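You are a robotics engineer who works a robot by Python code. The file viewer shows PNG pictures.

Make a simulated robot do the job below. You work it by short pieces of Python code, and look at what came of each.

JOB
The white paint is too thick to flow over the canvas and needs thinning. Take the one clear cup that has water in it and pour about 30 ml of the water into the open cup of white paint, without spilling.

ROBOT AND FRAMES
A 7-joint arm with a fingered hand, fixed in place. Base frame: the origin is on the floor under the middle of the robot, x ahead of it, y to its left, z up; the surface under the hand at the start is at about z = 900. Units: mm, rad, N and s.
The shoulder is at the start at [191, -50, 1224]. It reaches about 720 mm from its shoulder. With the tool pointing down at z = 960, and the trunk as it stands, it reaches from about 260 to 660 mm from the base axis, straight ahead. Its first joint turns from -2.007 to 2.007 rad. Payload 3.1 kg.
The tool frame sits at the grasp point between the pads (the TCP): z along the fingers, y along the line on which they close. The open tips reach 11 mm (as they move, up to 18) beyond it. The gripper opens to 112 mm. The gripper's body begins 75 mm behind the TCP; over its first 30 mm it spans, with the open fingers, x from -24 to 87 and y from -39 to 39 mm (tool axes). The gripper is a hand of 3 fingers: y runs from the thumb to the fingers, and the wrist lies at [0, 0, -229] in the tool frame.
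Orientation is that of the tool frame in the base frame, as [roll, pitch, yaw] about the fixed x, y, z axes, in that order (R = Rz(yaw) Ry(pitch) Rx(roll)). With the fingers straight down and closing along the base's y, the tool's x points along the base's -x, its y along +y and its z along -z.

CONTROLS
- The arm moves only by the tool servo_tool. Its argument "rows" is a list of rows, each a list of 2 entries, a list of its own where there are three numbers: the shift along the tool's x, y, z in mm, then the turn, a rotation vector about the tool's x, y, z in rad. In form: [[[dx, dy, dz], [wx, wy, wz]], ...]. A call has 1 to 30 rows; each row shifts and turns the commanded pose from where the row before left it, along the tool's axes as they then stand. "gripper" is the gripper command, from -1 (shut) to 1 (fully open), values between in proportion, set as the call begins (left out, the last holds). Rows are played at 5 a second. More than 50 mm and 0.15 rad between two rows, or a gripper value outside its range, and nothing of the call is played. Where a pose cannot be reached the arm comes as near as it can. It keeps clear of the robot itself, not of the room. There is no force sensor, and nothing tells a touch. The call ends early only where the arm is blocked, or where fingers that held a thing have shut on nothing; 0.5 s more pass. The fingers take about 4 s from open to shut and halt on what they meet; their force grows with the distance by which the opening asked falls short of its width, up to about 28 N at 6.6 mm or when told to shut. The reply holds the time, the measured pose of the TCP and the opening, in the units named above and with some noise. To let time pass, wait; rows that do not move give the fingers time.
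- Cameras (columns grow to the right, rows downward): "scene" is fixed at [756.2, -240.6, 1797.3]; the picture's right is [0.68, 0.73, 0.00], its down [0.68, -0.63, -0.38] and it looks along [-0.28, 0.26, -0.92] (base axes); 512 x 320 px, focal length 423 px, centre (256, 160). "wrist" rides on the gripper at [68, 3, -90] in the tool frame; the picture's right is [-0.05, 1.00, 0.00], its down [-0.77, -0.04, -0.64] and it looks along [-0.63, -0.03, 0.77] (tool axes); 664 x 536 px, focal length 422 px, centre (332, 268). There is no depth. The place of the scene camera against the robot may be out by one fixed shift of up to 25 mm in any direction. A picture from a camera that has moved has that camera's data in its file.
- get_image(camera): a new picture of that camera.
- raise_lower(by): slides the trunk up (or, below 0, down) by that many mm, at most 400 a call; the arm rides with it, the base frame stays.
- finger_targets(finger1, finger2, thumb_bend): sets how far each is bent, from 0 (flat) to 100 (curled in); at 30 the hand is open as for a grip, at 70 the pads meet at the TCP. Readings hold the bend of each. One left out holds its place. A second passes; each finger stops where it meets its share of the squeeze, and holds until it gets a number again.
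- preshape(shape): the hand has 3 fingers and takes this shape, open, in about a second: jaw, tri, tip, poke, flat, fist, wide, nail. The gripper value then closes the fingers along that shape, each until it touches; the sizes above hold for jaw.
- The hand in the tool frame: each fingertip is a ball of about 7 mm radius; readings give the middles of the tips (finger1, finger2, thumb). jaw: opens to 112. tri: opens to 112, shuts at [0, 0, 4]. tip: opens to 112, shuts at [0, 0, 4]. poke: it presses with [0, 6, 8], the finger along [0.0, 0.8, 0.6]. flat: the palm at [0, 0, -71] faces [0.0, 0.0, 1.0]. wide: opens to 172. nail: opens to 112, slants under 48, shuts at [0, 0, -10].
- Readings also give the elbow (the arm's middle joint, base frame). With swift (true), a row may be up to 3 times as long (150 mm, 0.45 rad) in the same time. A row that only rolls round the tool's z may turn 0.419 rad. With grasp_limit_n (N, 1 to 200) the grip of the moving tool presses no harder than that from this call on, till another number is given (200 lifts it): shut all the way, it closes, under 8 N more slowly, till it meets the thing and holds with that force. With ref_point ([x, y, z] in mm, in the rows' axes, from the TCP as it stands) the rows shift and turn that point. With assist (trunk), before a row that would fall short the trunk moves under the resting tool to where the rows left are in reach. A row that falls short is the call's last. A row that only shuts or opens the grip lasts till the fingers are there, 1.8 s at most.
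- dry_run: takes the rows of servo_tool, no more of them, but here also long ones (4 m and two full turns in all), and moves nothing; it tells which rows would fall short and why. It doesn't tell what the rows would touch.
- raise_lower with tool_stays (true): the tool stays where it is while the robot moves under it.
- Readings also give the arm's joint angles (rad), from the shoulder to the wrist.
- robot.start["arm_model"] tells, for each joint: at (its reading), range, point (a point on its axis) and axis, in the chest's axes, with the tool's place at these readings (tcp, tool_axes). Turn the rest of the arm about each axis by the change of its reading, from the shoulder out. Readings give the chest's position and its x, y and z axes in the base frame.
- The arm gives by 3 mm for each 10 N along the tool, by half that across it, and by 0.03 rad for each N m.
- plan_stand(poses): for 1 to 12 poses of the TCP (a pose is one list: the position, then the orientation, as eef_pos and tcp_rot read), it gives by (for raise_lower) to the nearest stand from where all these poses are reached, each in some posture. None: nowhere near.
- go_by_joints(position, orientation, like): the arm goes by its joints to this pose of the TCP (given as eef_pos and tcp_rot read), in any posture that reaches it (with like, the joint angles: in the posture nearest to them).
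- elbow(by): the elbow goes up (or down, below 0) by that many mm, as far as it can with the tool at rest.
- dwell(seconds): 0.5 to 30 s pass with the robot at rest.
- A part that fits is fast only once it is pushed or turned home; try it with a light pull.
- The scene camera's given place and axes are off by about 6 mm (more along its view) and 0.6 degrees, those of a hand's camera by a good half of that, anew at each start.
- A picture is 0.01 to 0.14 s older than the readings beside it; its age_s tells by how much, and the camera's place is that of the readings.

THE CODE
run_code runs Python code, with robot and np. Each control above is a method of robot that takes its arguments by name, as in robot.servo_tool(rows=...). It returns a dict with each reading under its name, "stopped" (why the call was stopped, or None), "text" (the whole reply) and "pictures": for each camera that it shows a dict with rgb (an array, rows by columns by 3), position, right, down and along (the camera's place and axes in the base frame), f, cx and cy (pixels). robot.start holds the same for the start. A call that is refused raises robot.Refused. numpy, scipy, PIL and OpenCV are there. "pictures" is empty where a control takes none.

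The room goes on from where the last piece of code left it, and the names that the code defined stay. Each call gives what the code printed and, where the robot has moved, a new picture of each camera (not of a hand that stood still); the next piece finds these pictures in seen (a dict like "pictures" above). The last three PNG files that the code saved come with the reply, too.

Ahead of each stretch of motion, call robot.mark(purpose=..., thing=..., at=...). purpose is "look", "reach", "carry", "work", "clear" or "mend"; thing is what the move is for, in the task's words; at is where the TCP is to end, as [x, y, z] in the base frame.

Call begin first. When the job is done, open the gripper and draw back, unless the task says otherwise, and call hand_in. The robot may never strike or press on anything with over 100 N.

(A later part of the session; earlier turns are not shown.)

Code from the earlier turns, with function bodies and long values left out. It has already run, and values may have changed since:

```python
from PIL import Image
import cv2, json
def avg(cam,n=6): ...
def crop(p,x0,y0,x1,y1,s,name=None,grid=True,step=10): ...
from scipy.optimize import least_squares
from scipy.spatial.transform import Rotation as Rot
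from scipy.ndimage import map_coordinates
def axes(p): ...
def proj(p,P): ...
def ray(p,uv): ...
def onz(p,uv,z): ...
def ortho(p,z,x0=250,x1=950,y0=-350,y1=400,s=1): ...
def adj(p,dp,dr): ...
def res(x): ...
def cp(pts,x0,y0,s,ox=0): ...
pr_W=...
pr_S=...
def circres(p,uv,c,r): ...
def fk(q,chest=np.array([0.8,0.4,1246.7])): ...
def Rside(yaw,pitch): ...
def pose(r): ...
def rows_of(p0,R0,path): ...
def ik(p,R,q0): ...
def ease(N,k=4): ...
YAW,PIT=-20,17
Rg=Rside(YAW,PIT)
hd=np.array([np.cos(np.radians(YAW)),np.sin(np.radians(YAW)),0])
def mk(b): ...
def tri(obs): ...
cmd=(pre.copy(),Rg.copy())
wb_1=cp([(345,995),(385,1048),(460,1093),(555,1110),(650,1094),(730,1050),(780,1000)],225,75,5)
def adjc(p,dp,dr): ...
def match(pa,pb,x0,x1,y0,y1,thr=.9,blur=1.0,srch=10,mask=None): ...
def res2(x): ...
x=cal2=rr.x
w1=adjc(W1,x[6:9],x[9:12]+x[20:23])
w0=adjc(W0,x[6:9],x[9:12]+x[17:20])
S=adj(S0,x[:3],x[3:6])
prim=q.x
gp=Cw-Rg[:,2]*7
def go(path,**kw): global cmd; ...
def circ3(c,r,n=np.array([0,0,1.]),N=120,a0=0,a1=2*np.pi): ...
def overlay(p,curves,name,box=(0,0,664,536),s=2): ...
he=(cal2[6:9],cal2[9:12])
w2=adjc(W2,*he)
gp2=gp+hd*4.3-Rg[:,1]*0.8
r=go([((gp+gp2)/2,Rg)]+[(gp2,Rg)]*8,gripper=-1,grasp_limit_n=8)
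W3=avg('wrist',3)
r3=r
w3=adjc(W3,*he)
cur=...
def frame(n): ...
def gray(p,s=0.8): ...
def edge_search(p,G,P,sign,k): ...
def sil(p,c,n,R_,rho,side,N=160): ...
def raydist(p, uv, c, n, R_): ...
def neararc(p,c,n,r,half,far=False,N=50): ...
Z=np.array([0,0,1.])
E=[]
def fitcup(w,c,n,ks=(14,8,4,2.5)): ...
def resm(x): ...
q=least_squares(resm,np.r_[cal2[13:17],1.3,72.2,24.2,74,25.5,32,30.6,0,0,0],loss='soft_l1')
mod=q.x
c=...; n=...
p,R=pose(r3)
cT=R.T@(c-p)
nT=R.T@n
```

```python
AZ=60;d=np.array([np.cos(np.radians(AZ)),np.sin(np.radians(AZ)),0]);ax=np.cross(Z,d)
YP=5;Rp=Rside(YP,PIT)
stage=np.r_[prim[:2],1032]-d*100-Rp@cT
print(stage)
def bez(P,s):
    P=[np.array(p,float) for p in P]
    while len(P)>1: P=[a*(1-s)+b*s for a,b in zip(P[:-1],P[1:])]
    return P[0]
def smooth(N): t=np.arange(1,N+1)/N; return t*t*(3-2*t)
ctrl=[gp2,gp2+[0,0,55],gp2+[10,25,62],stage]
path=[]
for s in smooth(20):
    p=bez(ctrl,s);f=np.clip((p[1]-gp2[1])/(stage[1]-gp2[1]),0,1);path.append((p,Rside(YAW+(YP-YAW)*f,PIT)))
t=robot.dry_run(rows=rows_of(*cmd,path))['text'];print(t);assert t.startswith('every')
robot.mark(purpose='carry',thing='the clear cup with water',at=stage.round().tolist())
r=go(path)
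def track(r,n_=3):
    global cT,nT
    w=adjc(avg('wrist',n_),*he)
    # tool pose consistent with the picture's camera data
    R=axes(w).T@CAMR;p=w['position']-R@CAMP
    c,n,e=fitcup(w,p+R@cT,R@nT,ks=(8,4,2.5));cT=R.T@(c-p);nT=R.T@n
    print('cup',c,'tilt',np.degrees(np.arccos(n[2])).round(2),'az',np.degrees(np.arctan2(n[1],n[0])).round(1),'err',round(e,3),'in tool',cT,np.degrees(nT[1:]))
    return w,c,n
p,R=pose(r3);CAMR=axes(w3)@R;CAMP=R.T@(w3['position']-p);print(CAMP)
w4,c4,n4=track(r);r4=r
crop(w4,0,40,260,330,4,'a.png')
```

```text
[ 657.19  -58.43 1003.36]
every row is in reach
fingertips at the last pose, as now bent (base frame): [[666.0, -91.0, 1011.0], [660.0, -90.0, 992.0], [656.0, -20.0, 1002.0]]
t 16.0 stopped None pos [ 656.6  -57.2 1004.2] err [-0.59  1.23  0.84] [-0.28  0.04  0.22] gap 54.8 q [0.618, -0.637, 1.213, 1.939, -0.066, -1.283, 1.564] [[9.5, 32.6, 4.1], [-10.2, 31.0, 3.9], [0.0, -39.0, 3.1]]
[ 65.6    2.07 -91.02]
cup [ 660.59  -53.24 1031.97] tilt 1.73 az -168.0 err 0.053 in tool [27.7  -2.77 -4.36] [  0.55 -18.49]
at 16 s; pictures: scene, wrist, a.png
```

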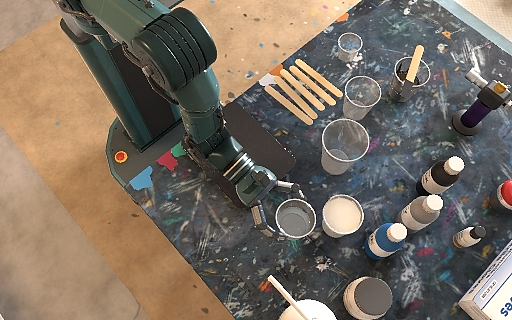

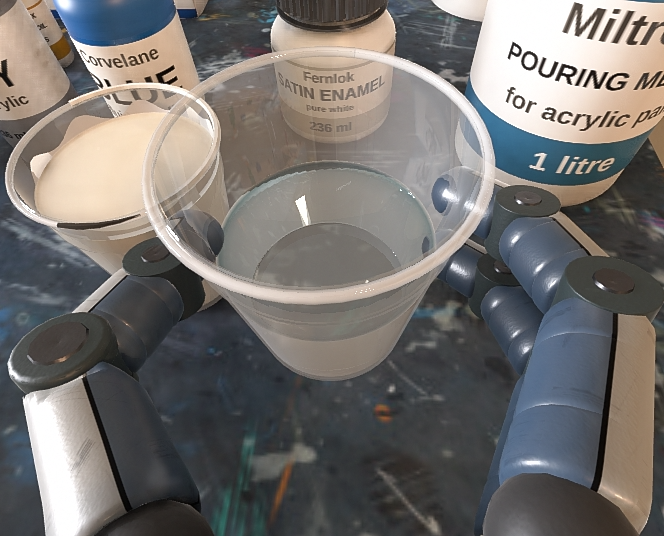

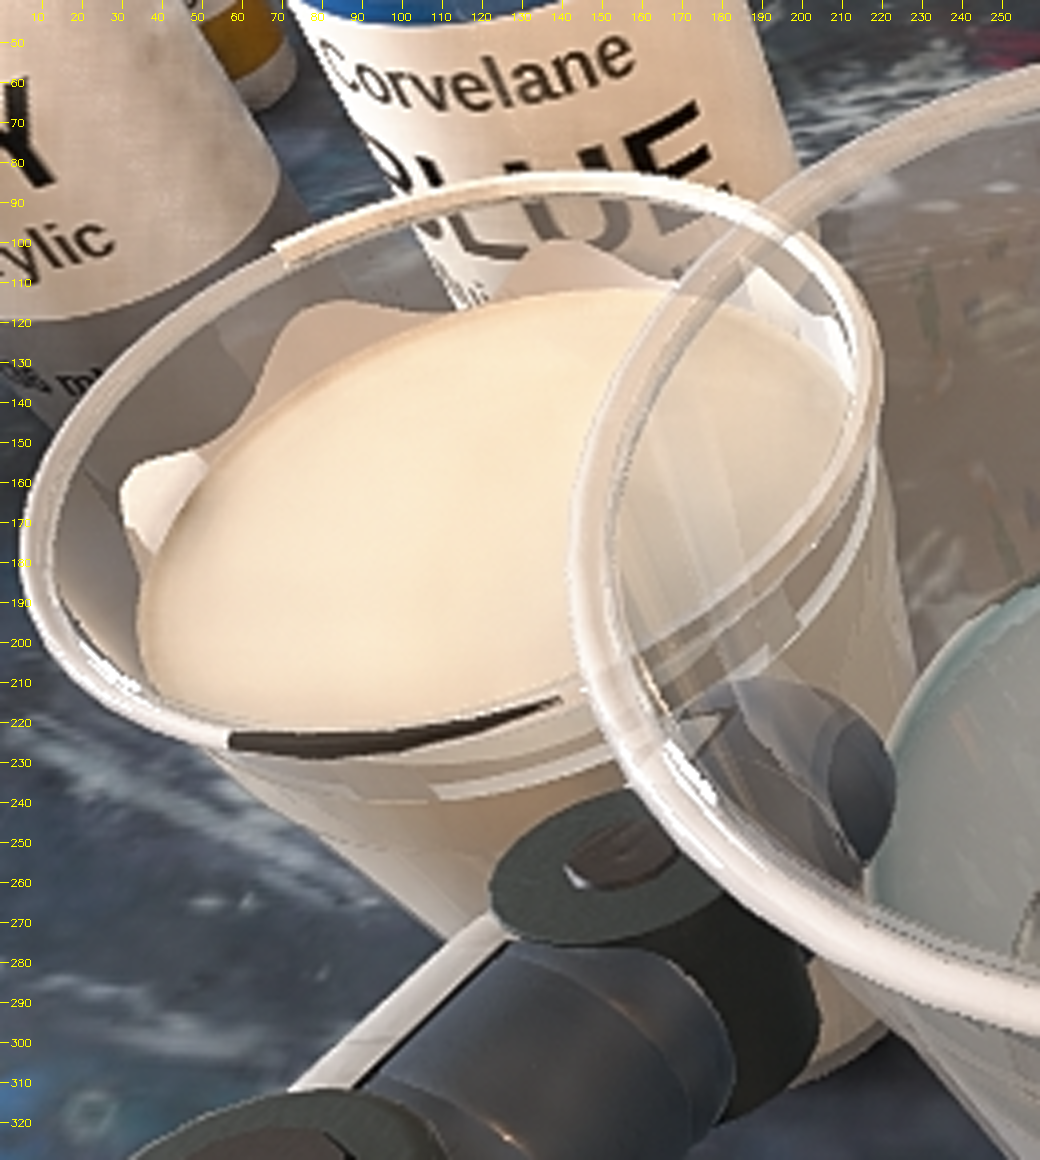

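```python
pr_4=cp([(36,560),(50,480),(105,395),(190,315),(290,252),(430,202),(570,182),(690,194),(790,240),(850,310),(868,390),(845,470),(780,552),(680,632),(540,705),(430,735),(330,745),(235,740),(140,712),(70,655)],0,40,4)
pl_4=cp([(138,630),(152,555),(207,465),(280,395),(370,343),(470,308),(580,288),(660,290),(760,318),(830,370)],0,40,4)
q=least_squares(lambda x:np.r_[circres(w0,pr_W,x[:3],x[3]),circres(S,pr_S,x[:3],x[3]),3*circres(w4,pr_4,x[:3],x[3])],prim);print('paint',q.x,q.fun.std());prim=q.x
q=least_squares(lambda y:circres(w4,pl_4,[prim[0],prim[1],y[0]],y[1]),[975,36]);print('level',q.x,q.fun.std());pl0=q.x
# water volume model; s = depth under the bead's centre plane
def rin(s): return 30.6+(31.9-s)*0.152
HB=72.3
ss=np.linspace(-1.0,HB,800)
def vol(th,h):
    # water under the level plane that lies h (mm, vertical) above the rim centre, at tilt th
    t=np.radians(max(th,1e-3));rr=rin(ss);a=np.clip((-h-ss*np.cos(t))/np.sin(t)/rr,-1,1)
    return np.trapezoid(rr**2*(np.arccos(a)-a*np.sqrt(1-a*a)),ss)/1000
def vmax(th,head=0): t=np.radians(th); return vol(th,-35.55*np.sin(t)+0.6*np.cos(t)+head)
V0=vol(0,-31.9);print('V0',V0)
for th in range(44,72,2): print(th,round(vmax(th),1),round(vmax(th,1),1),round(vmax(th,2),1))
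# thumb joints from the picture (hub tops at about x=+10 in the tool frame)
R=axes(w4).T@CAMR;p=w4['position']-R@CAMP
for uv,xx in [((55,344),11),((156,254),9),((10,370),10),((122,262),8)]:
    dd=R.T@ray(w4,uv)[0];print(CAMP+dd*(xx-CAMP[0])/dd[0])
```

```text
paint [709.64  31.51 988.13  38.57] 1.0620390829115542
level [977.66  35.32] 0.23928732006512524
V0 96.62238260281349
44 97.6 101.8 106.0
46 91.3 95.5 99.8
48 84.6 88.9 93.3
50 77.7 82.1 86.5
52 70.5 74.9 79.3
54 63.2 67.6 72.0
56 56.2 60.5 64.8
58 49.5 53.6 57.8
60 43.1 47.0 51.1
62 37.0 40.8 44.7
64 31.3 34.9 38.6
66 25.9 29.3 32.9
68 21.0 24.1 27.5
70 16.4 19.3 22.5
[ 11.   -48.54 -42.69]
[  9.   -40.3  -15.04]
[ 10.   -54.39 -47.2 ]
[  8.   -48.05 -16.21]
at 16 s; pictures: none, as the robot has not moved
```

```python
def align(a,b):
    v=np.cross(a,b);s=np.linalg.norm(v);return Rot.from_rotvec(v/max(s,1e-12)*np.arctan2(s,a@b)).as_matrix()
Rup=align(Rp@nT,Z)@Rp
def pourpose(th,lip):
    Rt=Rot.from_rotvec(ax*np.radians(th)).as_matrix();R=Rt@Rup
    return lip-Rt@d*36.1-R@cT,R
rimP=circ3(prim[:3],prim[3],Z,180)
def clear(p,R):
    th=[((0,-39,3),8),((0,-40,-15),12),((0,-44,-28),12),((0,-47,-42),14),((0,-37,-60),14),((0,-25,-80),16),((0,0,-100),42)]
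    a=min(np.linalg.norm(rimP-(p+R@np.array(t)),axis=1).min()-r_-1.3 for t,r_ in th)
    c=p+R@cT;n=R@nT;wall=np.vstack([circ3(c-n*s,rin(s)+(0.7 if s else 1.9),n,90) for s in np.arange(0,75,2)])
    from scipy.spatial import cKDTree
    return a,cKDTree(wall).query(rimP)[0].min()-1.3
LIP=np.r_[prim[:2],prim[2]+1.2+28]-d*17
lip0=cmd[0]+cmd[1]@cT+d*36.1;print(lip0,LIP)
path=[]
for s in smooth(18):
    th=40*s;lip=lip0+(LIP-lip0)*s**1.3;lip[2]=lip0[2]+(LIP[2]+1-lip0[2])*s*s
    p,R=pourpose(th,lip)
    R=Rot.from_rotvec(Rot.from_matrix(Rp@Rup.T).as_rotvec()*(1-s)).as_matrix()@R
    path.append((p,R));print(round(th,1),p,np.array(clear(p,R)))
for th in (45,50,55,58): print(th,np.array(clear(*pourpose(th,LIP-Z*(th-42)*0.45))))
print(robot.dry_run(rows=rows_of(*cmd,path+[pourpose(t,LIP) for t in (45,50,55,60)]))['text'])
```

```text
[ 678.91  -24.06 1031.12] [ 701.14   16.79 1017.33]
0.4 [ 656.3   -58.83 1003.79] [29.34 29.76]
1.4 [ 656.29  -58.82 1004.51] [29.4  29.98]
3.0 [ 656.41  -58.57 1005.63] [29.27 30.07]
5.0 [ 656.71  -57.97 1007.07] [28.85 29.87]
7.5 [ 657.25  -56.93 1008.74] [28.08 29.31]
10.4 [ 658.04  -55.42 1010.56] [26.95 28.34]
13.4 [ 659.09  -53.45 1012.45] [25.47 26.94]
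16.7 [ 660.38  -51.02 1014.33] [23.64 25.18]
20.0 [ 661.9   -48.2  1016.14] [21.56 23.07]
23.3 [ 663.59  -45.05 1017.8 ] [19.28 20.74]
26.6 [ 665.4   -41.69 1019.29] [16.89 18.29]
29.6 [ 667.27  -38.25 1020.56] [14.52 15.82]
32.5 [ 669.1   -34.87 1021.6 ] [12.28 13.5 ]
35.0 [ 670.82  -31.72 1022.42] [10.26 11.39]
37.0 [ 672.31  -28.98 1023.03] [8.6  9.61]
38.6 [ 673.49  -26.82 1023.44] [7.35 8.3 ]
39.6 [ 674.26  -25.41 1023.68] [6.58 7.4 ]
40.0 [ 674.53  -24.9  1023.77] [6.31 7.09]
45 [6.9  8.31]
50 [7.62 9.33]
55 [ 8.34 10.03]
58 [ 8.75 10.31]
every row is in reach
fingertips at the last pose, as now bent (base frame): [[696.0, -36.0, 1062.0], [682.0, -49.0, 1055.0], [667.0, 3.0, 1009.0]]
at 16 s; pictures: scene, wrist
```

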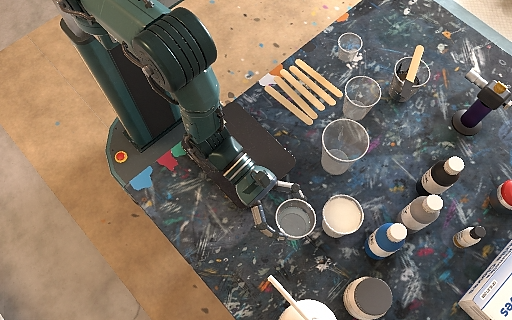

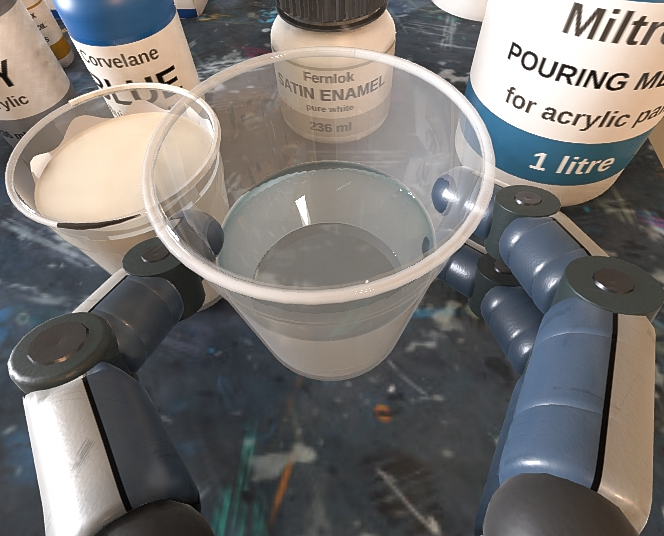

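```python
robot.mark(purpose='work',thing='pour the water into the cup of white paint',at=path[-1][0].round().tolist())
r=go(path)
w5,c5,n5=track(r);r5=r
def levelcurve(c,n,h,N=160,dr=0):
    u,v,n=frame(n);a=np.linspace(0,2*np.pi,N);e=np.outer(np.cos(a),u)+np.outer(np.sin(a),v)
    s=((rin(0)+dr)*e[:,2]-h)/(n[2]+0.152*e[:,2]);P=c-np.outer(s,n)+(rin(s)+dr)[:,None]*e
    return P[(s>-2)&(s<HB)]
from scipy.optimize import brentq
def hof(th,V): return brentq(lambda h:vol(th,h)-V,-70,10)
def show(w,c,n,Vs,name='a.png',box=(0,0,520,420),s=3):
    th=np.degrees(np.arccos(n[2]));cols=[(0,255,0),(255,0,255),(0,0,255)]
    cur=[(sil(w,c,n,mod[3],mod[4],1),(255,0,0)),(circ3(prim[:3],prim[3]),(0,255,255)),(circ3([*prim[:2],pl0[0]],pl0[1]),(0,128,255)),(circ3(c-n*74,25.5,n),(255,255,0))]
    cur+=[(levelcurve(c,n,hof(th,V),80),col) for V,col in zip(Vs,cols)]
    overlay(w,cur,name,box,s)
    dd=n*n[2]-Z;dd/=np.linalg.norm(dd);print('lip',c+dd*36.1)
show(w5,c5,n5,[V0])
```

```text
t 20.6 stopped None pos [ 674.  -25. 1023.] err [-0.53 -0.1  -0.77] [-0.08  0.24  0.12] gap 54.6 q [0.241, -0.422, 0.902, 1.941, 0.588, -0.67, 0.639] [[9.5, 32.6, 4.1], [-10.2, 31.0, 3.9], [0.0, -39.0, 3.1]]
cup [ 687.79   -6.51 1041.09] tilt 40.02 az 60.3 err 0.056 in tool [27.66 -2.9  -4.49] [  0.51 -18.83]
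lip [ 701.49   17.5  1017.87]
at 21 s; pictures: scene, wrist, a.png
```

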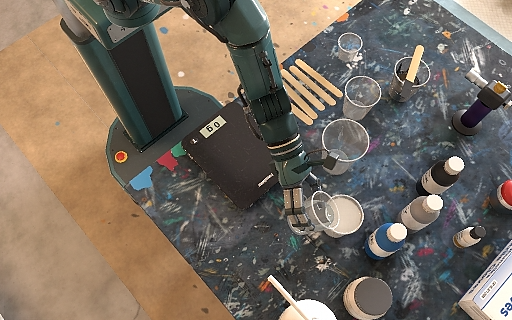

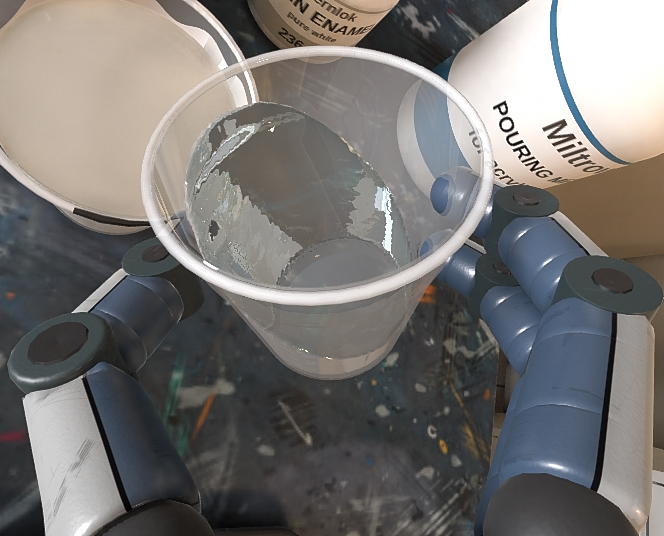

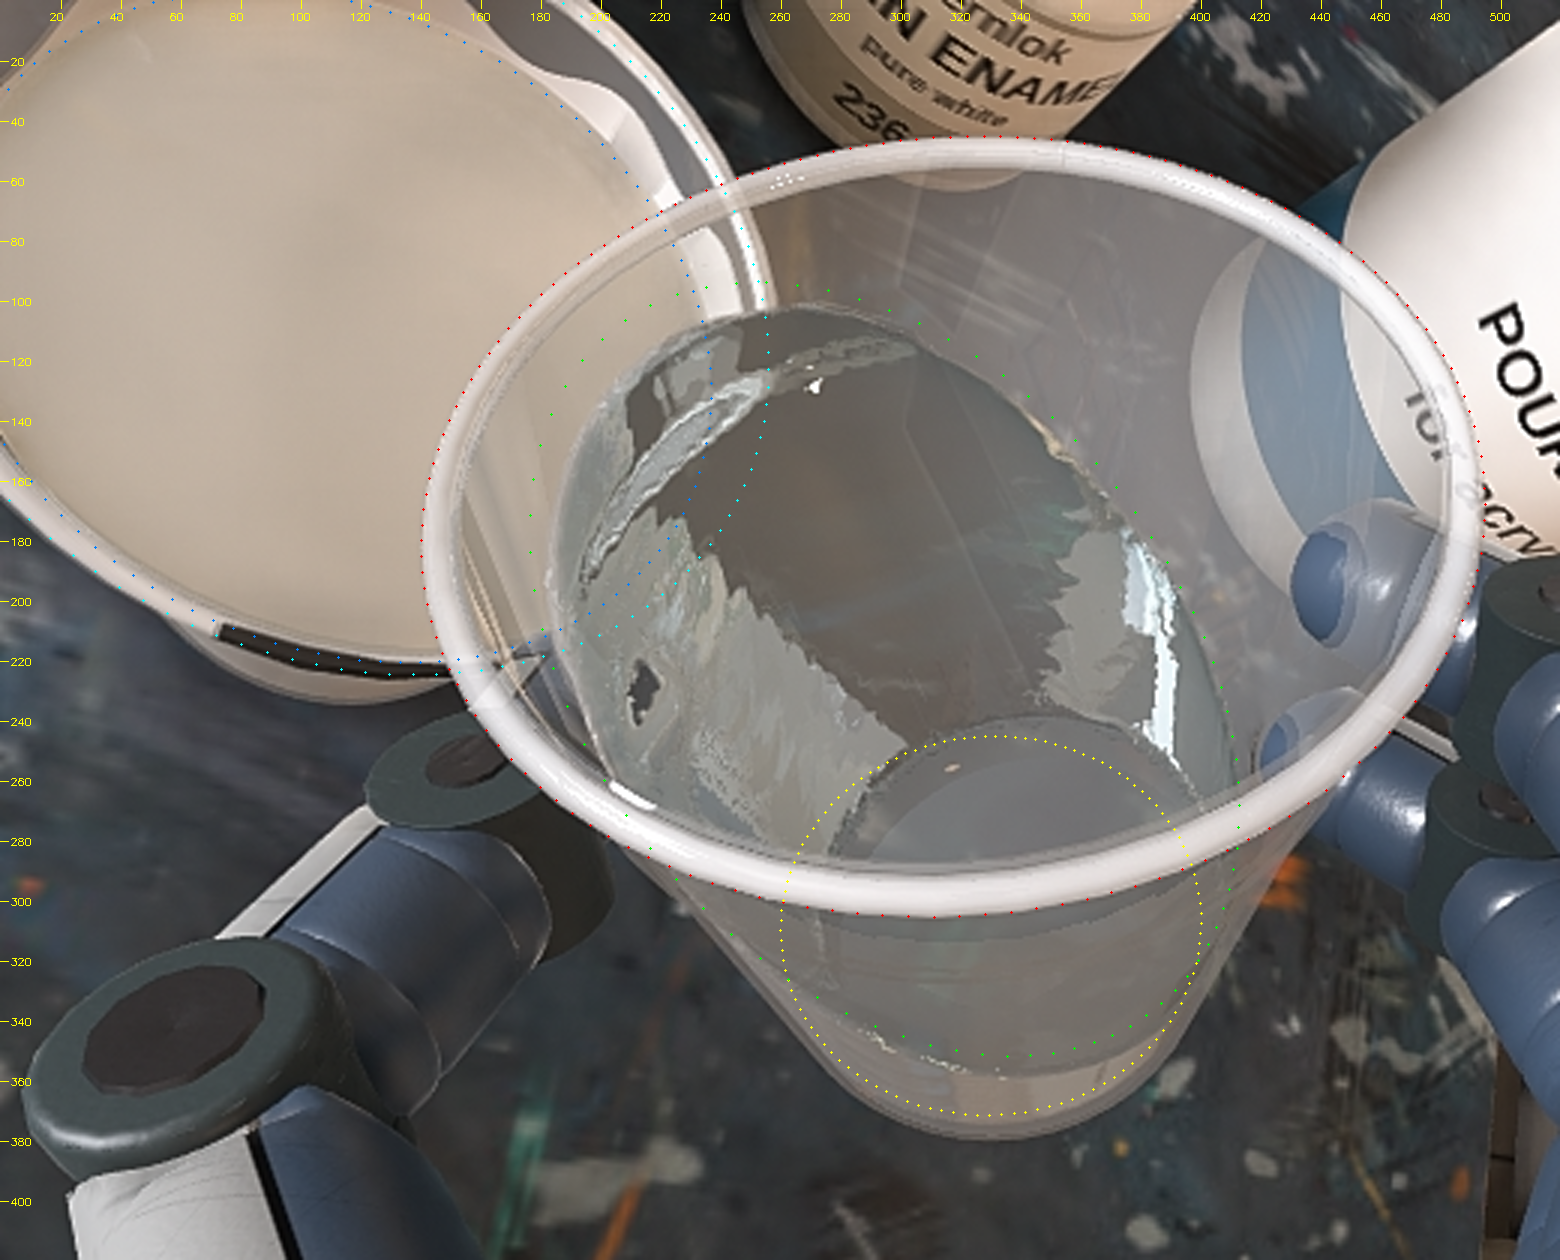

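```python
ims=[crop(w,240,300,420,395,5) for w in (w2,w3,w4,w5)]
Image.fromarray(np.vstack([np.hstack(ims[:2]),np.hstack(ims[2:])])).save('a.png')
```

```text
at 21 s; pictures: a.png
```

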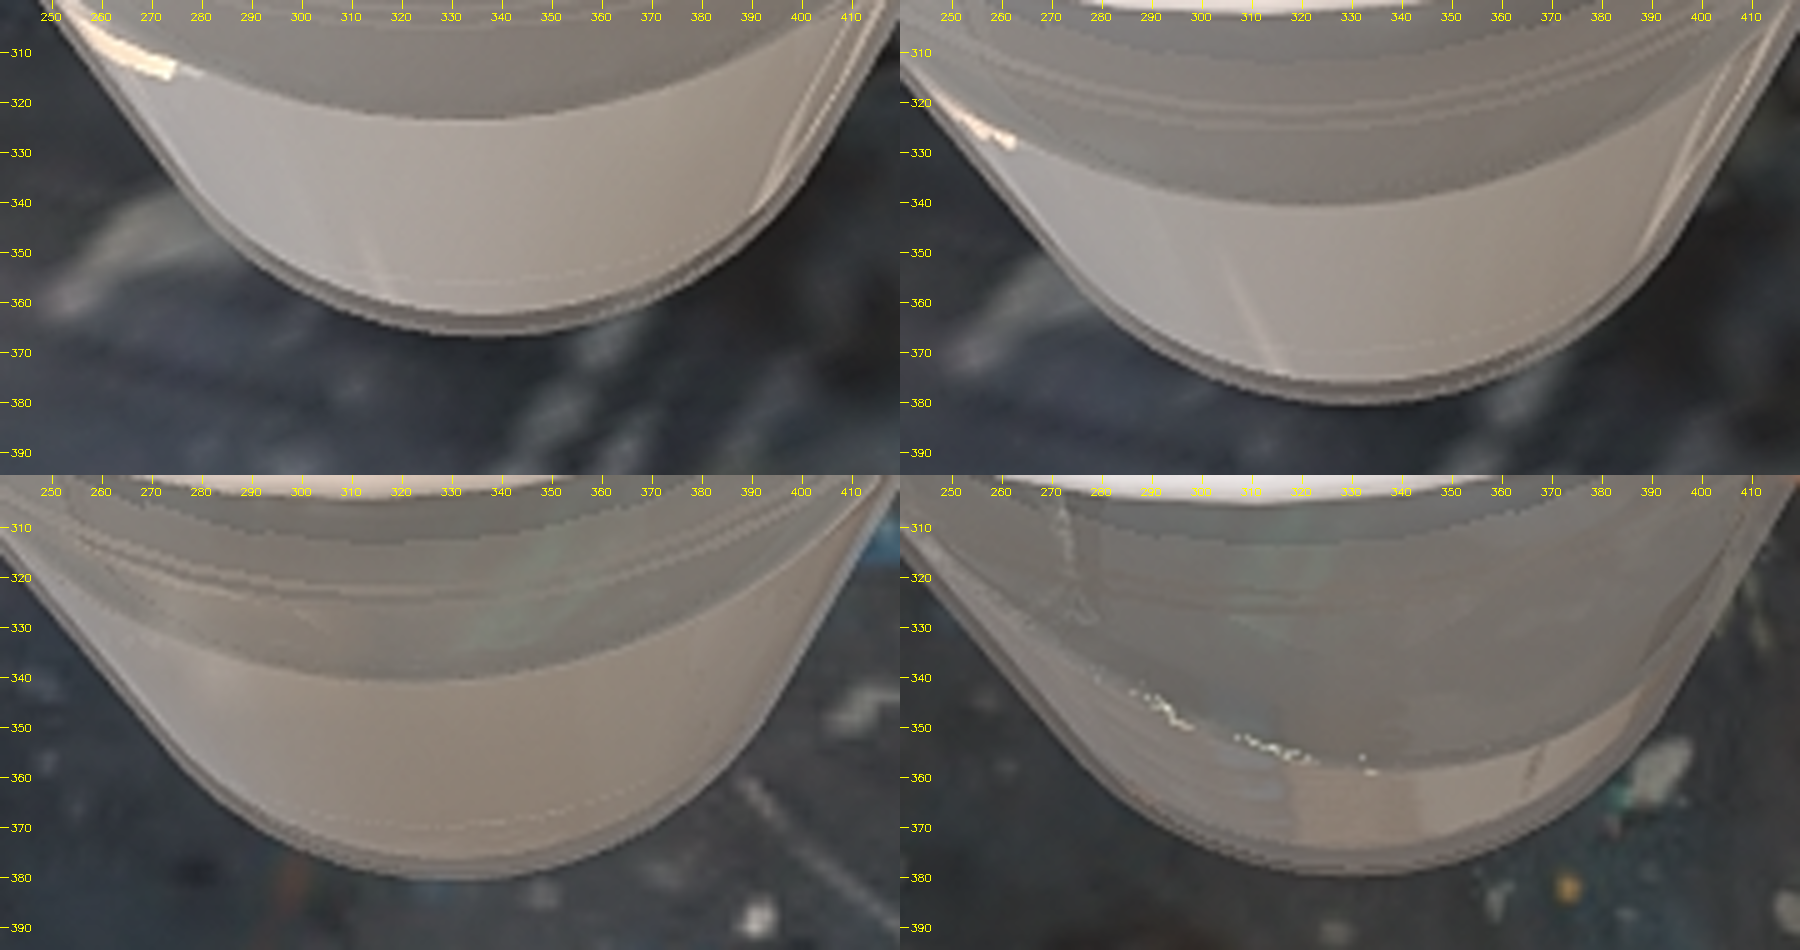

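```python
def pick(w,uvs,sign,k,N=50):
    from scipy.interpolate import splprep,splev
    tck,_=splprep(np.array(uvs).T,s=len(uvs)*.1);uv=np.array(splev(np.linspace(0,1,N),tck)).T
    return edge_search(w,gray(w),w['position']+ray(w,uv)*100,sign,k)
b2=pick(w2,cp([(200,215),(260,270),(340,313),(420,333),(490,337),(570,330),(650,305),(730,260),(790,200)],240,300,5),-1,1.5)
b1=pick(w1,wb_1,-1,1.5)
bH=cp([(160,275),(220,332),(300,377),(380,400),(460,406),(540,398),(620,372),(700,325),(760,265)],240,300,5)
b5=cp([(1080,765),(1130,812),(1200,848),(1280,870),(1360,876),(1440,868),(1520,843),(1600,793),(1655,740)],240,300-95,5,900)
for e,w,b in zip(E,(w1,w2),(b1,b2)):
    c=mod[:3]+(mod[11:14] if w is w2 else 0);e['ro']=edge_search(w,gray(w),sil(w,c,Z,36.1,1.25,1),-1,2);e['bo']=b
def resm(x):
    out=[]
    for i,(w,e) in enumerate(zip((w1,w2),E)):
        c=x[:3]+(x[8:11] if i else 0);s=422/np.linalg.norm(c-w['position'])/.4
        out+=[s*np.r_[raydist(w,e['ro'],c,Z,36.1)-x[3],raydist(w,e['bo'],c-Z*x[4],Z,x[5]),raydist(w,e['l'],c-Z*x[6],Z,x[7])]]
    return np.r_[np.concatenate(out),x[8:11]/.5,(x[3]-1.25)*1000]
q=least_squares(resm,np.r_[mod[:3],1.25,74,25.5,32,30.6,0,0,0],loss='soft_l1');m2=q.x;print(m2,np.median(np.abs(q.fun)))
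def fitcup(w,c,n,ks=(4,2.5,1.5),b=None):
    G=gray(w);c=np.array(c,float);n=np.array(n,float)
    for k in ks:
        ro=edge_search(w,G,sil(w,c,n,36.1,1.25,1),-1,k)
        bo=b if b is not None else edge_search(w,G,neararc(w,c-n*m2[4],n,m2[5],1.0),-1,min(k,3))
        u,v,n=frame(n)
        def f(x):
            nn=frame(n+u*x[3]+v*x[4])[2];return np.r_[raydist(w,ro,x[:3],nn,36.1)-1.25,raydist(w,bo,x[:3]-nn*m2[4],nn,m2[5])]/.1
        q=least_squares(f,np.r_[c,0,0],loss='soft_l1');c=q.x[:3];n=frame(n+u*q.x[3]+v*q.x[4])[2]
    return c,n,np.median(np.abs(q.fun))*.1
def toolpose(w): R=axes(w).T@CAMR;return w['position']-R@CAMP,R
fits={}
for nm,w,b in [('3',w3,bH),('4',w4,bH),('5',w5,b5)]:
    p,R=toolpose(w);c,n,e=fitcup(w,p+R@cT,R@nT,b=pick(w,b,-1,1.5));fits[nm]=(c,n)
    print(nm,c,np.degrees(np.arccos(n[2])),e,R.T@(c-p),np.degrees((R.T@n)[1:]))
c5,n5=fits['5'];cT=R.T@(c5-p);nT=R.T@n5
def wallhit(w,uv,c,n,far=True):
    # heights (vertical, from rim centre) where pixel rays meet the inner wall
    dd=ray(w,uv);o=w['position']-c;so=-o@n;sd=-dd@n;op=o+so*n;dp=dd+np.outer(sd,n);r0=rin(so);rd=-0.152*sd
    A=np.sum(dp*dp,1)-rd**2;B=2*(dp@op-r0*rd);C=op@op-r0**2;D=np.sqrt(B*B-4*A*C)
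    t=(-B+(D if far else -D))/(2*A);return (o+dd*t[:,None])[:,2]
for nm,w in [('3',w3),('4',w4)]:
    c,n=fits[nm];G=gray(w);cc=c-n*31.9
    hf=wallhit(w,edge_search(w,G,neararc(w,cc,Z,30.6,.9,True),1,3),c,n);hn=wallhit(w,edge_search(w,G,neararc(w,cc,Z,30.6,.6),1,3),c,n,False)
    print(nm,np.nanmedian(hf),np.nanmedian(hn))
lv=cp([(553,550),(570,455),(620,380),(710,322),(800,304),(880,322),(980,380),(1080,475),(1170,590),(1225,720)],0,0,3)
h=wallhit(w5,lv,c5,n5);th5=np.degrees(np.arccos(n5[2]));print(h,vol(th5,np.nanmedian(h)),hof(th5,V0))
show(w5,c5,n5,[V0])
```

```text
[ 592.27 -215.03  973.45    1.25   72.86   26.38   31.84   30.52   -1.14    0.06    0.68] 0.47573518166488965
3 [ 592.31 -211.81  973.33] 0.13960919673606423 0.09098887752138413 [28.63 -2.53 -5.39] [  0.2  -16.92]
4 [ 659.79  -53.28 1032.89] 0.27353410954218704 0.0906388042116204 [28.34 -2.79 -5.4 ] [  0.16 -17.04]
5 [ 687.46   -6.28 1042.45] 40.97511310725192 0.07441889151227343 [28.39 -2.43 -5.61] [  0.42 -17.41]
3 -31.999102170507435 -31.59305778687498
4 -32.16122795037296 -30.90056155027036
[-28.26 -28.18 -28.33 -27.95 -27.13 -26.98 -27.43 -28.19 -27.61 -27.45] 87.4306239667508 -25.406143273760645
lip [ 701.7    16.96 1018.77]
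at 21 s; pictures: a.png
```

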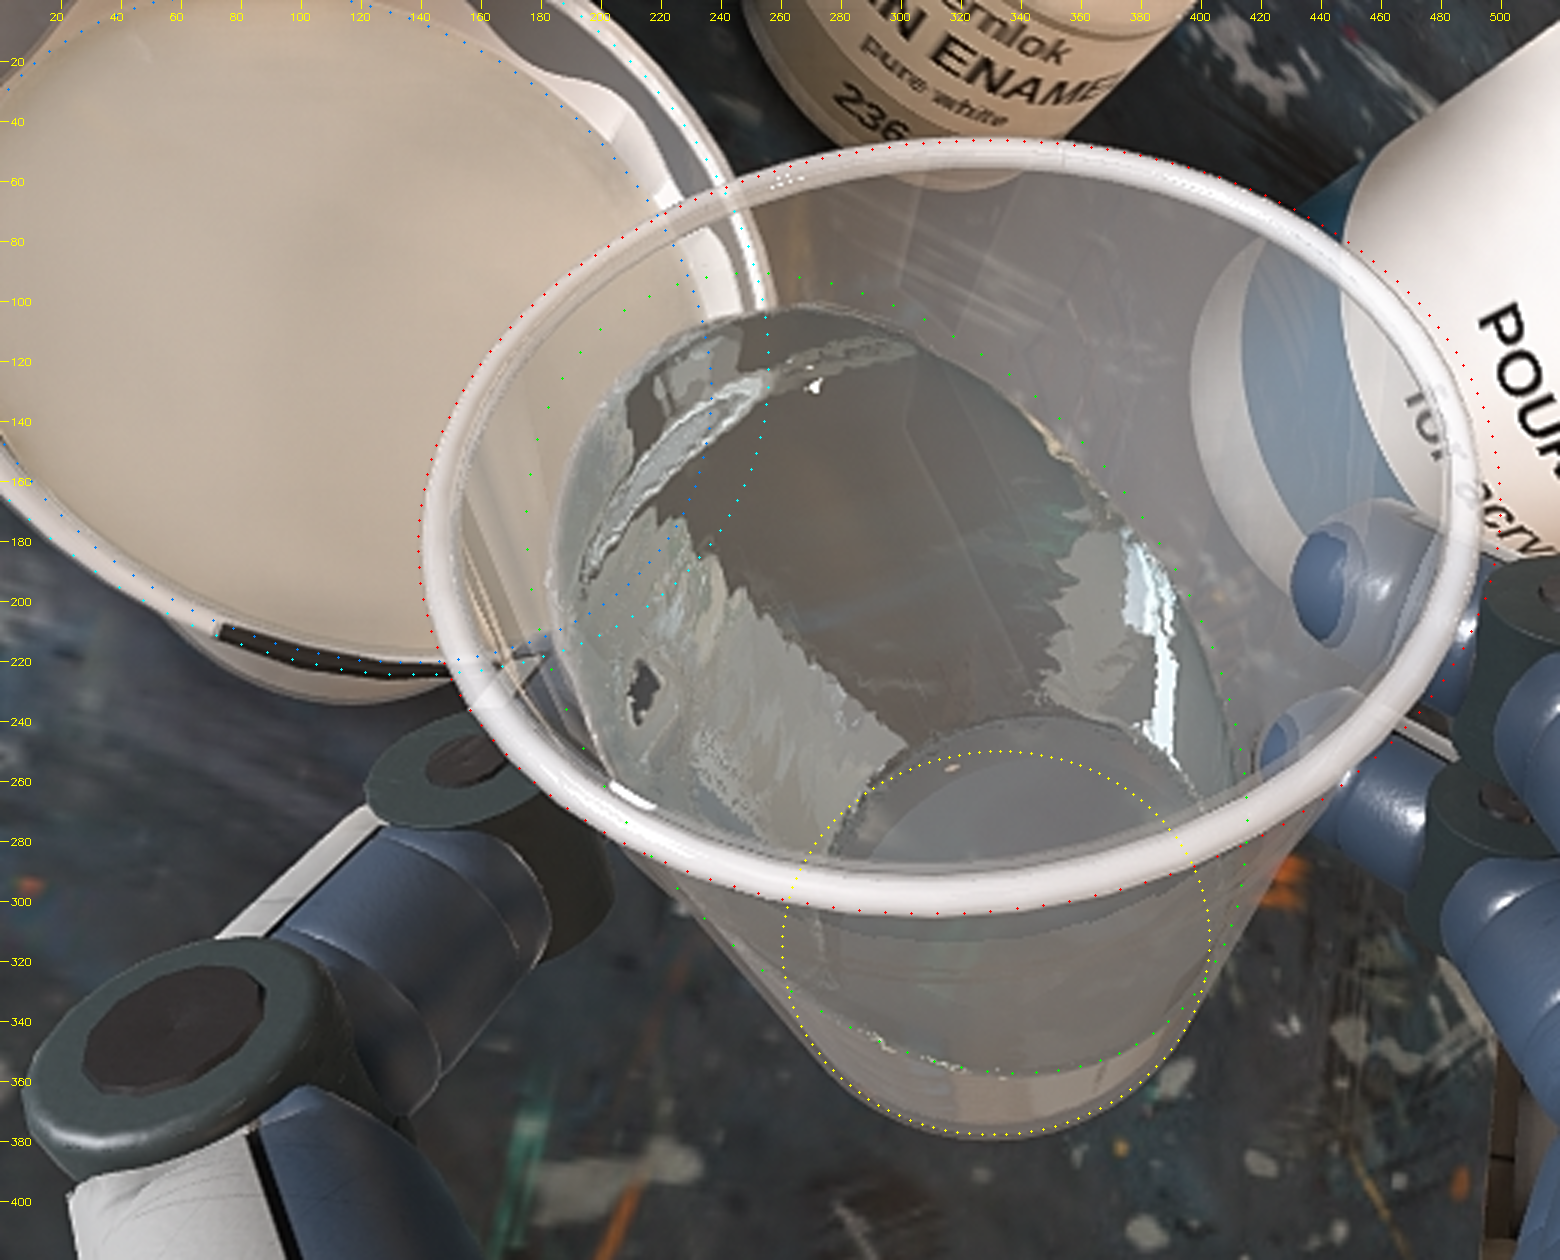

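```python
def lipat(th): return LIP+Z*(1-(th-40)*0.45)
def tilt(a,b,N,hold=0):
    path=[pourpose(t,lipat(t)) for t in np.linspace(a,b,N+1)[1:]];path+=[path[-1]]*hold
    robot.mark(purpose='work',thing='pour the water into the cup of white paint',at=path[-1][0].round().tolist())
    return go(path)
r=tilt(40,49,12)
print(r['pictures'].keys())
wa=r['pictures'].get('wrist') or robot.get_image(camera='wrist')['pictures']['wrist']
seq=[wa]
for i in range(3):
    g=robot.get_image(camera='wrist');seq.append(g['pictures']['wrist']);print(g.get('time'))
ims=[crop(w,0,0,330,260,2.5,step=20) for w in seq]
Image.fromarray(np.vstack([np.hstack(ims[:2]),np.hstack(ims[2:])])).save('a.png')
```

```text
t 23.6 stopped None pos [ 675.2  -25.  1024.5] err [-0.45 -0.84 -1.56] [ 0.08 -0.03  0.17] gap 54.6 q [0.126, -0.314, 0.89, 1.906, 0.791, -0.632, 0.344] [[9.5, 32.6, 4.1], [-10.2, 31.0, 3.9], [0.0, -39.0, 3.1]]
dict_keys([])
None
None
None
at 24 s; pictures: scene, wrist, a.png
```

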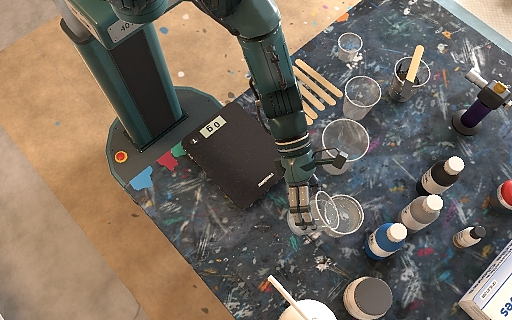

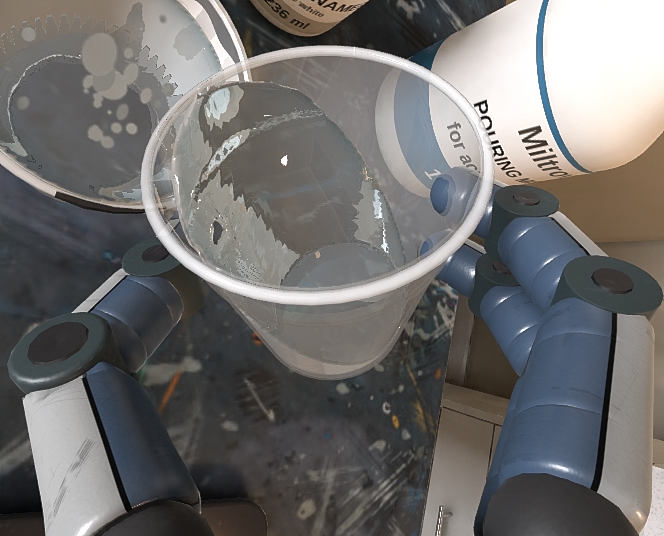

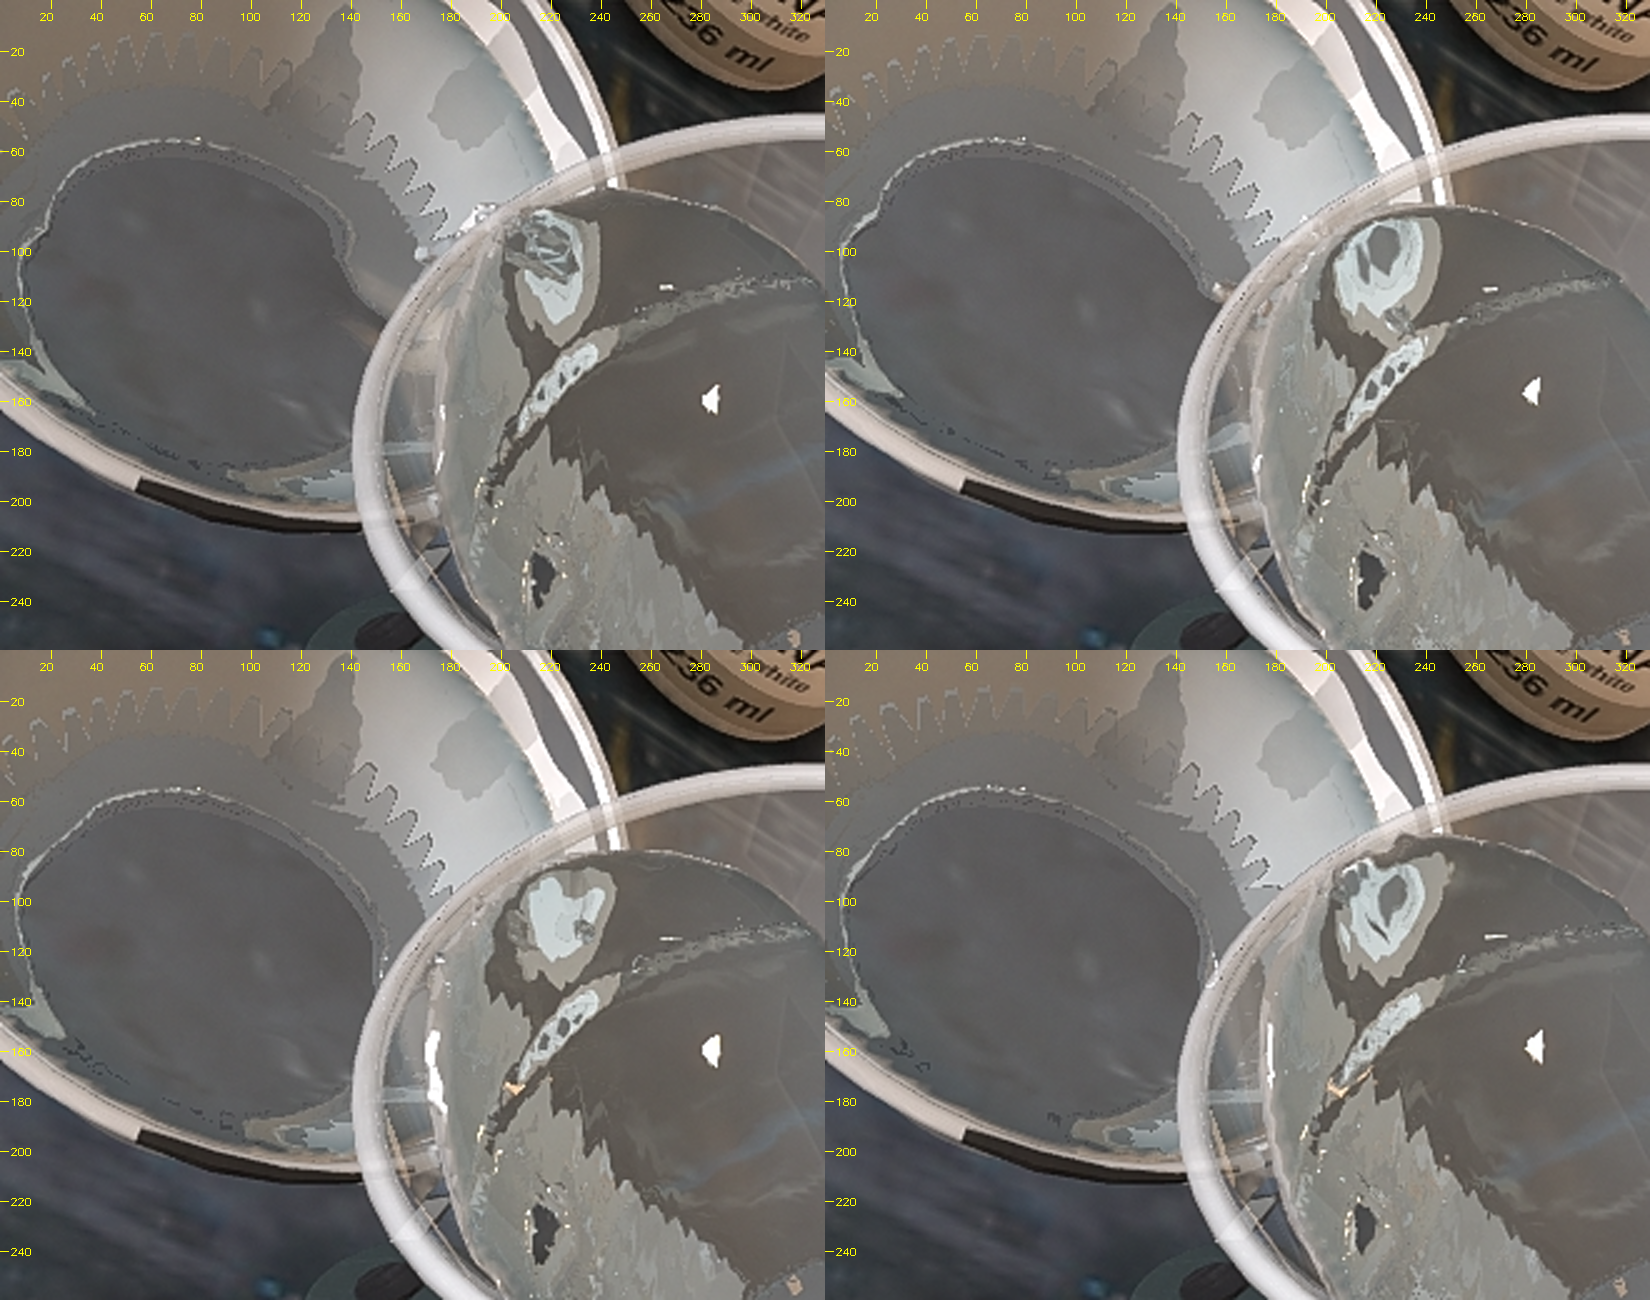

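```python
def track(n_=2):
    global cT,nT
    w=adjc(avg('wrist',n_),*he);p,R=toolpose(w)
    c,n,e=fitcup(w,p+R@cT,R@nT,b=pick(w,b5,-1,2));cT=R.T@(c-p);nT=R.T@n
    print('cup',c,'tilt',np.degrees(np.arccos(n[2])).round(2),'az',np.degrees(np.arctan2(n[1],n[0])).round(1),'err',round(e,3),'in tool',cT,np.degrees(nT[1:]))
    return w,c,n
w6,c6,n6=track()
def prad(z): return 35.6+(z-977.7)*0.14
def unwrap(w,a0=-110,a1=70,off=np.zeros(3)):
    A,H=np.meshgrid(np.radians(np.arange(a1,a0,-.125)),np.arange(996,968,-.1))
    P=np.c_[prim[0]+(prad(H)*np.cos(A)).ravel(),prim[1]+(prad(H)*np.sin(A)).ravel(),H.ravel()]+off
    uv=proj(w,P).astype(np.float32);im=cv2.remap(w['rgb'],uv[:,0].reshape(A.shape),uv[:,1].reshape(A.shape),cv2.INTER_CUBIC)
    for z in range(970,996,2):
        y=int((996-z)*10);cv2.putText(im,str(z),(2,y+4),0,.35,(255,255,0),1)
        for x in range(40,im.shape[1],80): cv2.line(im,(x,y),(x+4,y),(255,0,0),1)
    return im
Image.fromarray(np.vstack([unwrap(w) for w in (w4,w5,w6)])).save('b.png')
show(w6,c6,n6,[V0-10,V0-20])
```

```text
cup [ 689.07   -4.37 1041.87] tilt 49.45 az 58.9 err 0.087 in tool [28.39 -2.18 -5.64] [  0.7  -17.44]
lip [ 701.18   15.73 1014.44]
at 26 s; pictures: b.png, a.png
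```

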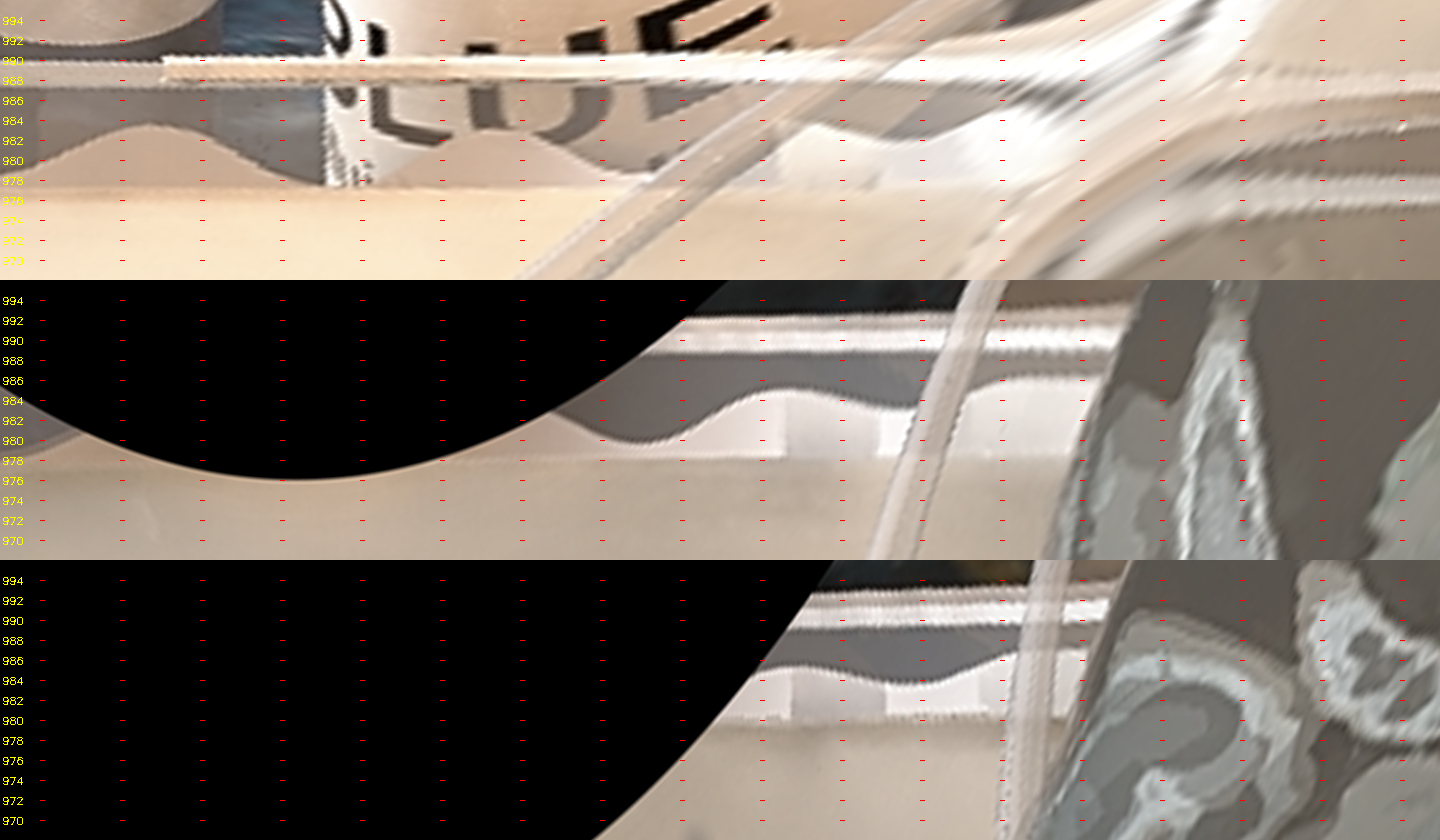

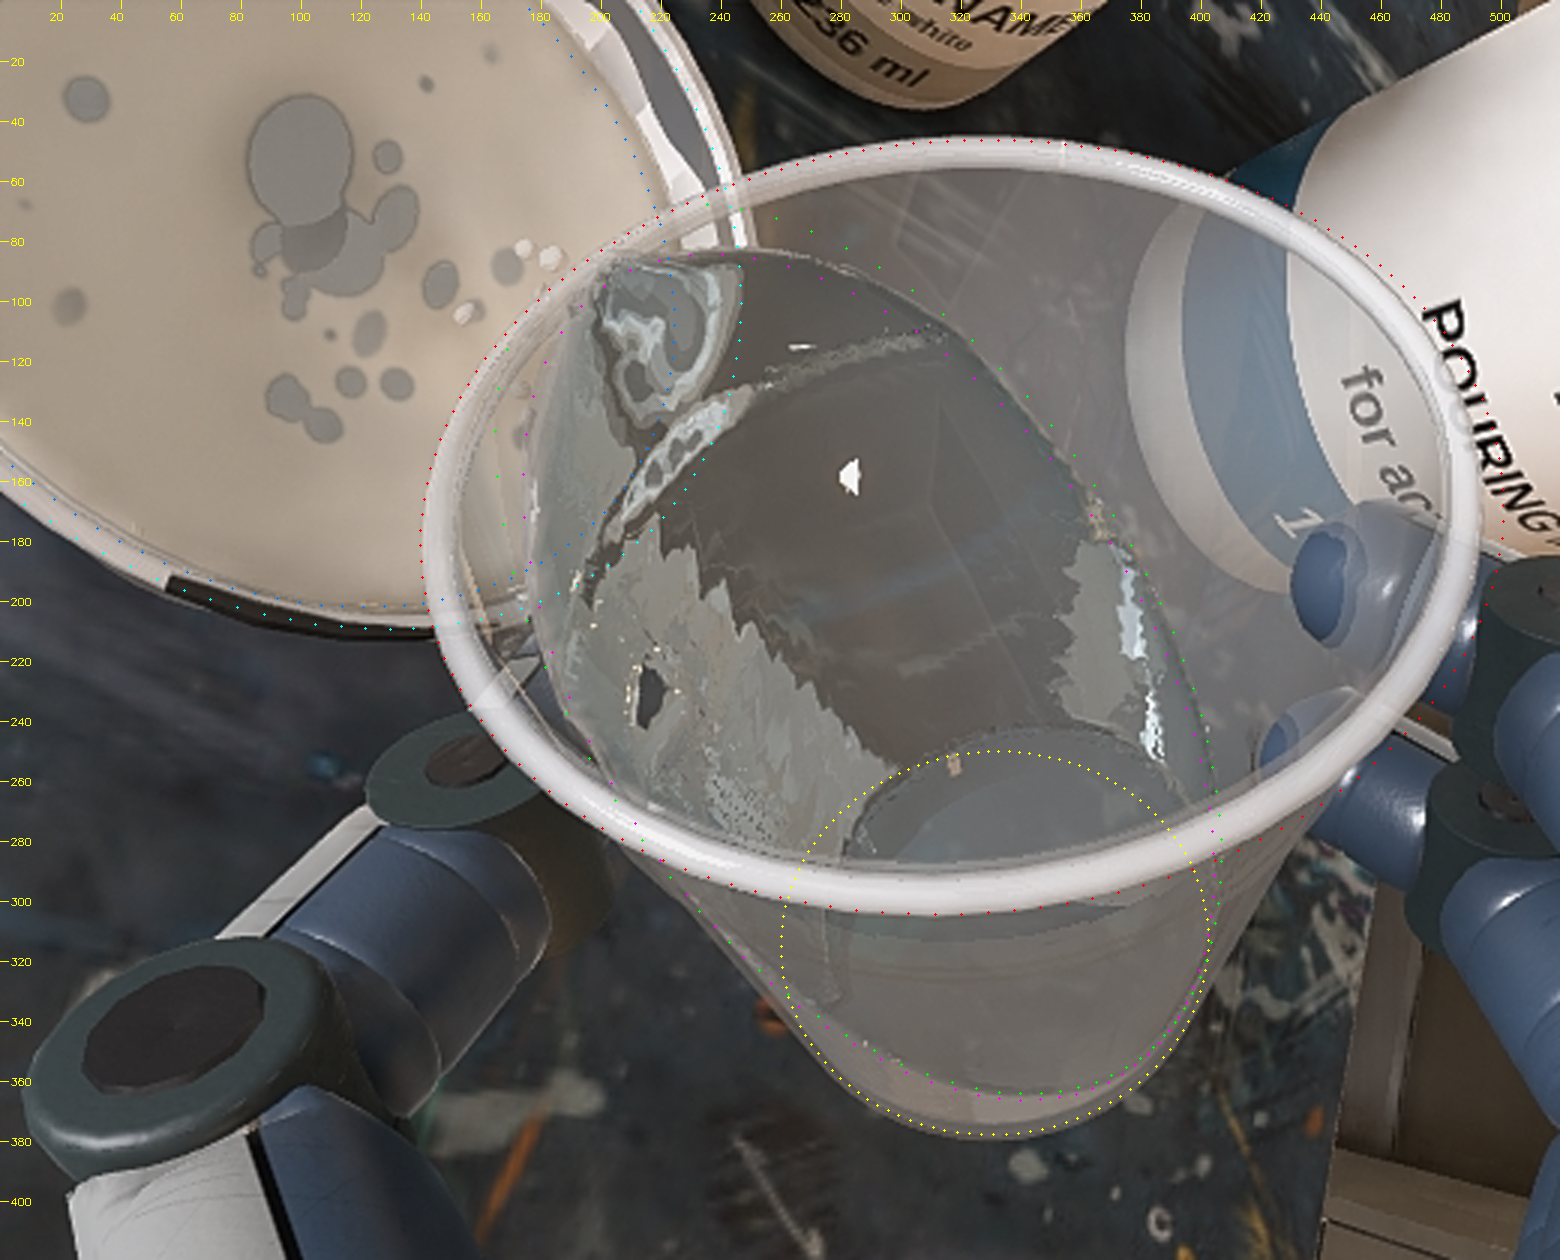

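```python
r=tilt(49,53.5,6,hold=2)
wa=robot.get_image(camera='wrist')['pictures']['wrist']
import time;time.sleep(1.0)
w7,c7,n7=track(1)
Image.fromarray(np.vstack([unwrap(w,-90,30) for w in (w5,w6,adjc(wa,*he),w7)])).save('b.png')
show(w7,c7,n7,[V0-29,V0-39])
```

```text
t 28.2 stopped None pos [ 676.1  -22.8 1026.6] err [-0.04  0.27 -1.  ] [0.02 0.29 0.06] gap 54.6 q [0.052, -0.243, 0.888, 1.871, 0.929, -0.616, 0.155] [[9.5, 32.6, 4.1], [-10.2, 31.0, 3.9], [0.0, -39.0, 3.1]]
cup [ 690.52   -1.66 1041.45] tilt 54.15 az 58.5 err 0.086 in tool [28.4  -2.17 -5.64] [  0.75 -17.4 ]
lip [ 701.56   16.36 1012.19]
at 29 s; pictures: scene, wrist, b.png, a.png
```

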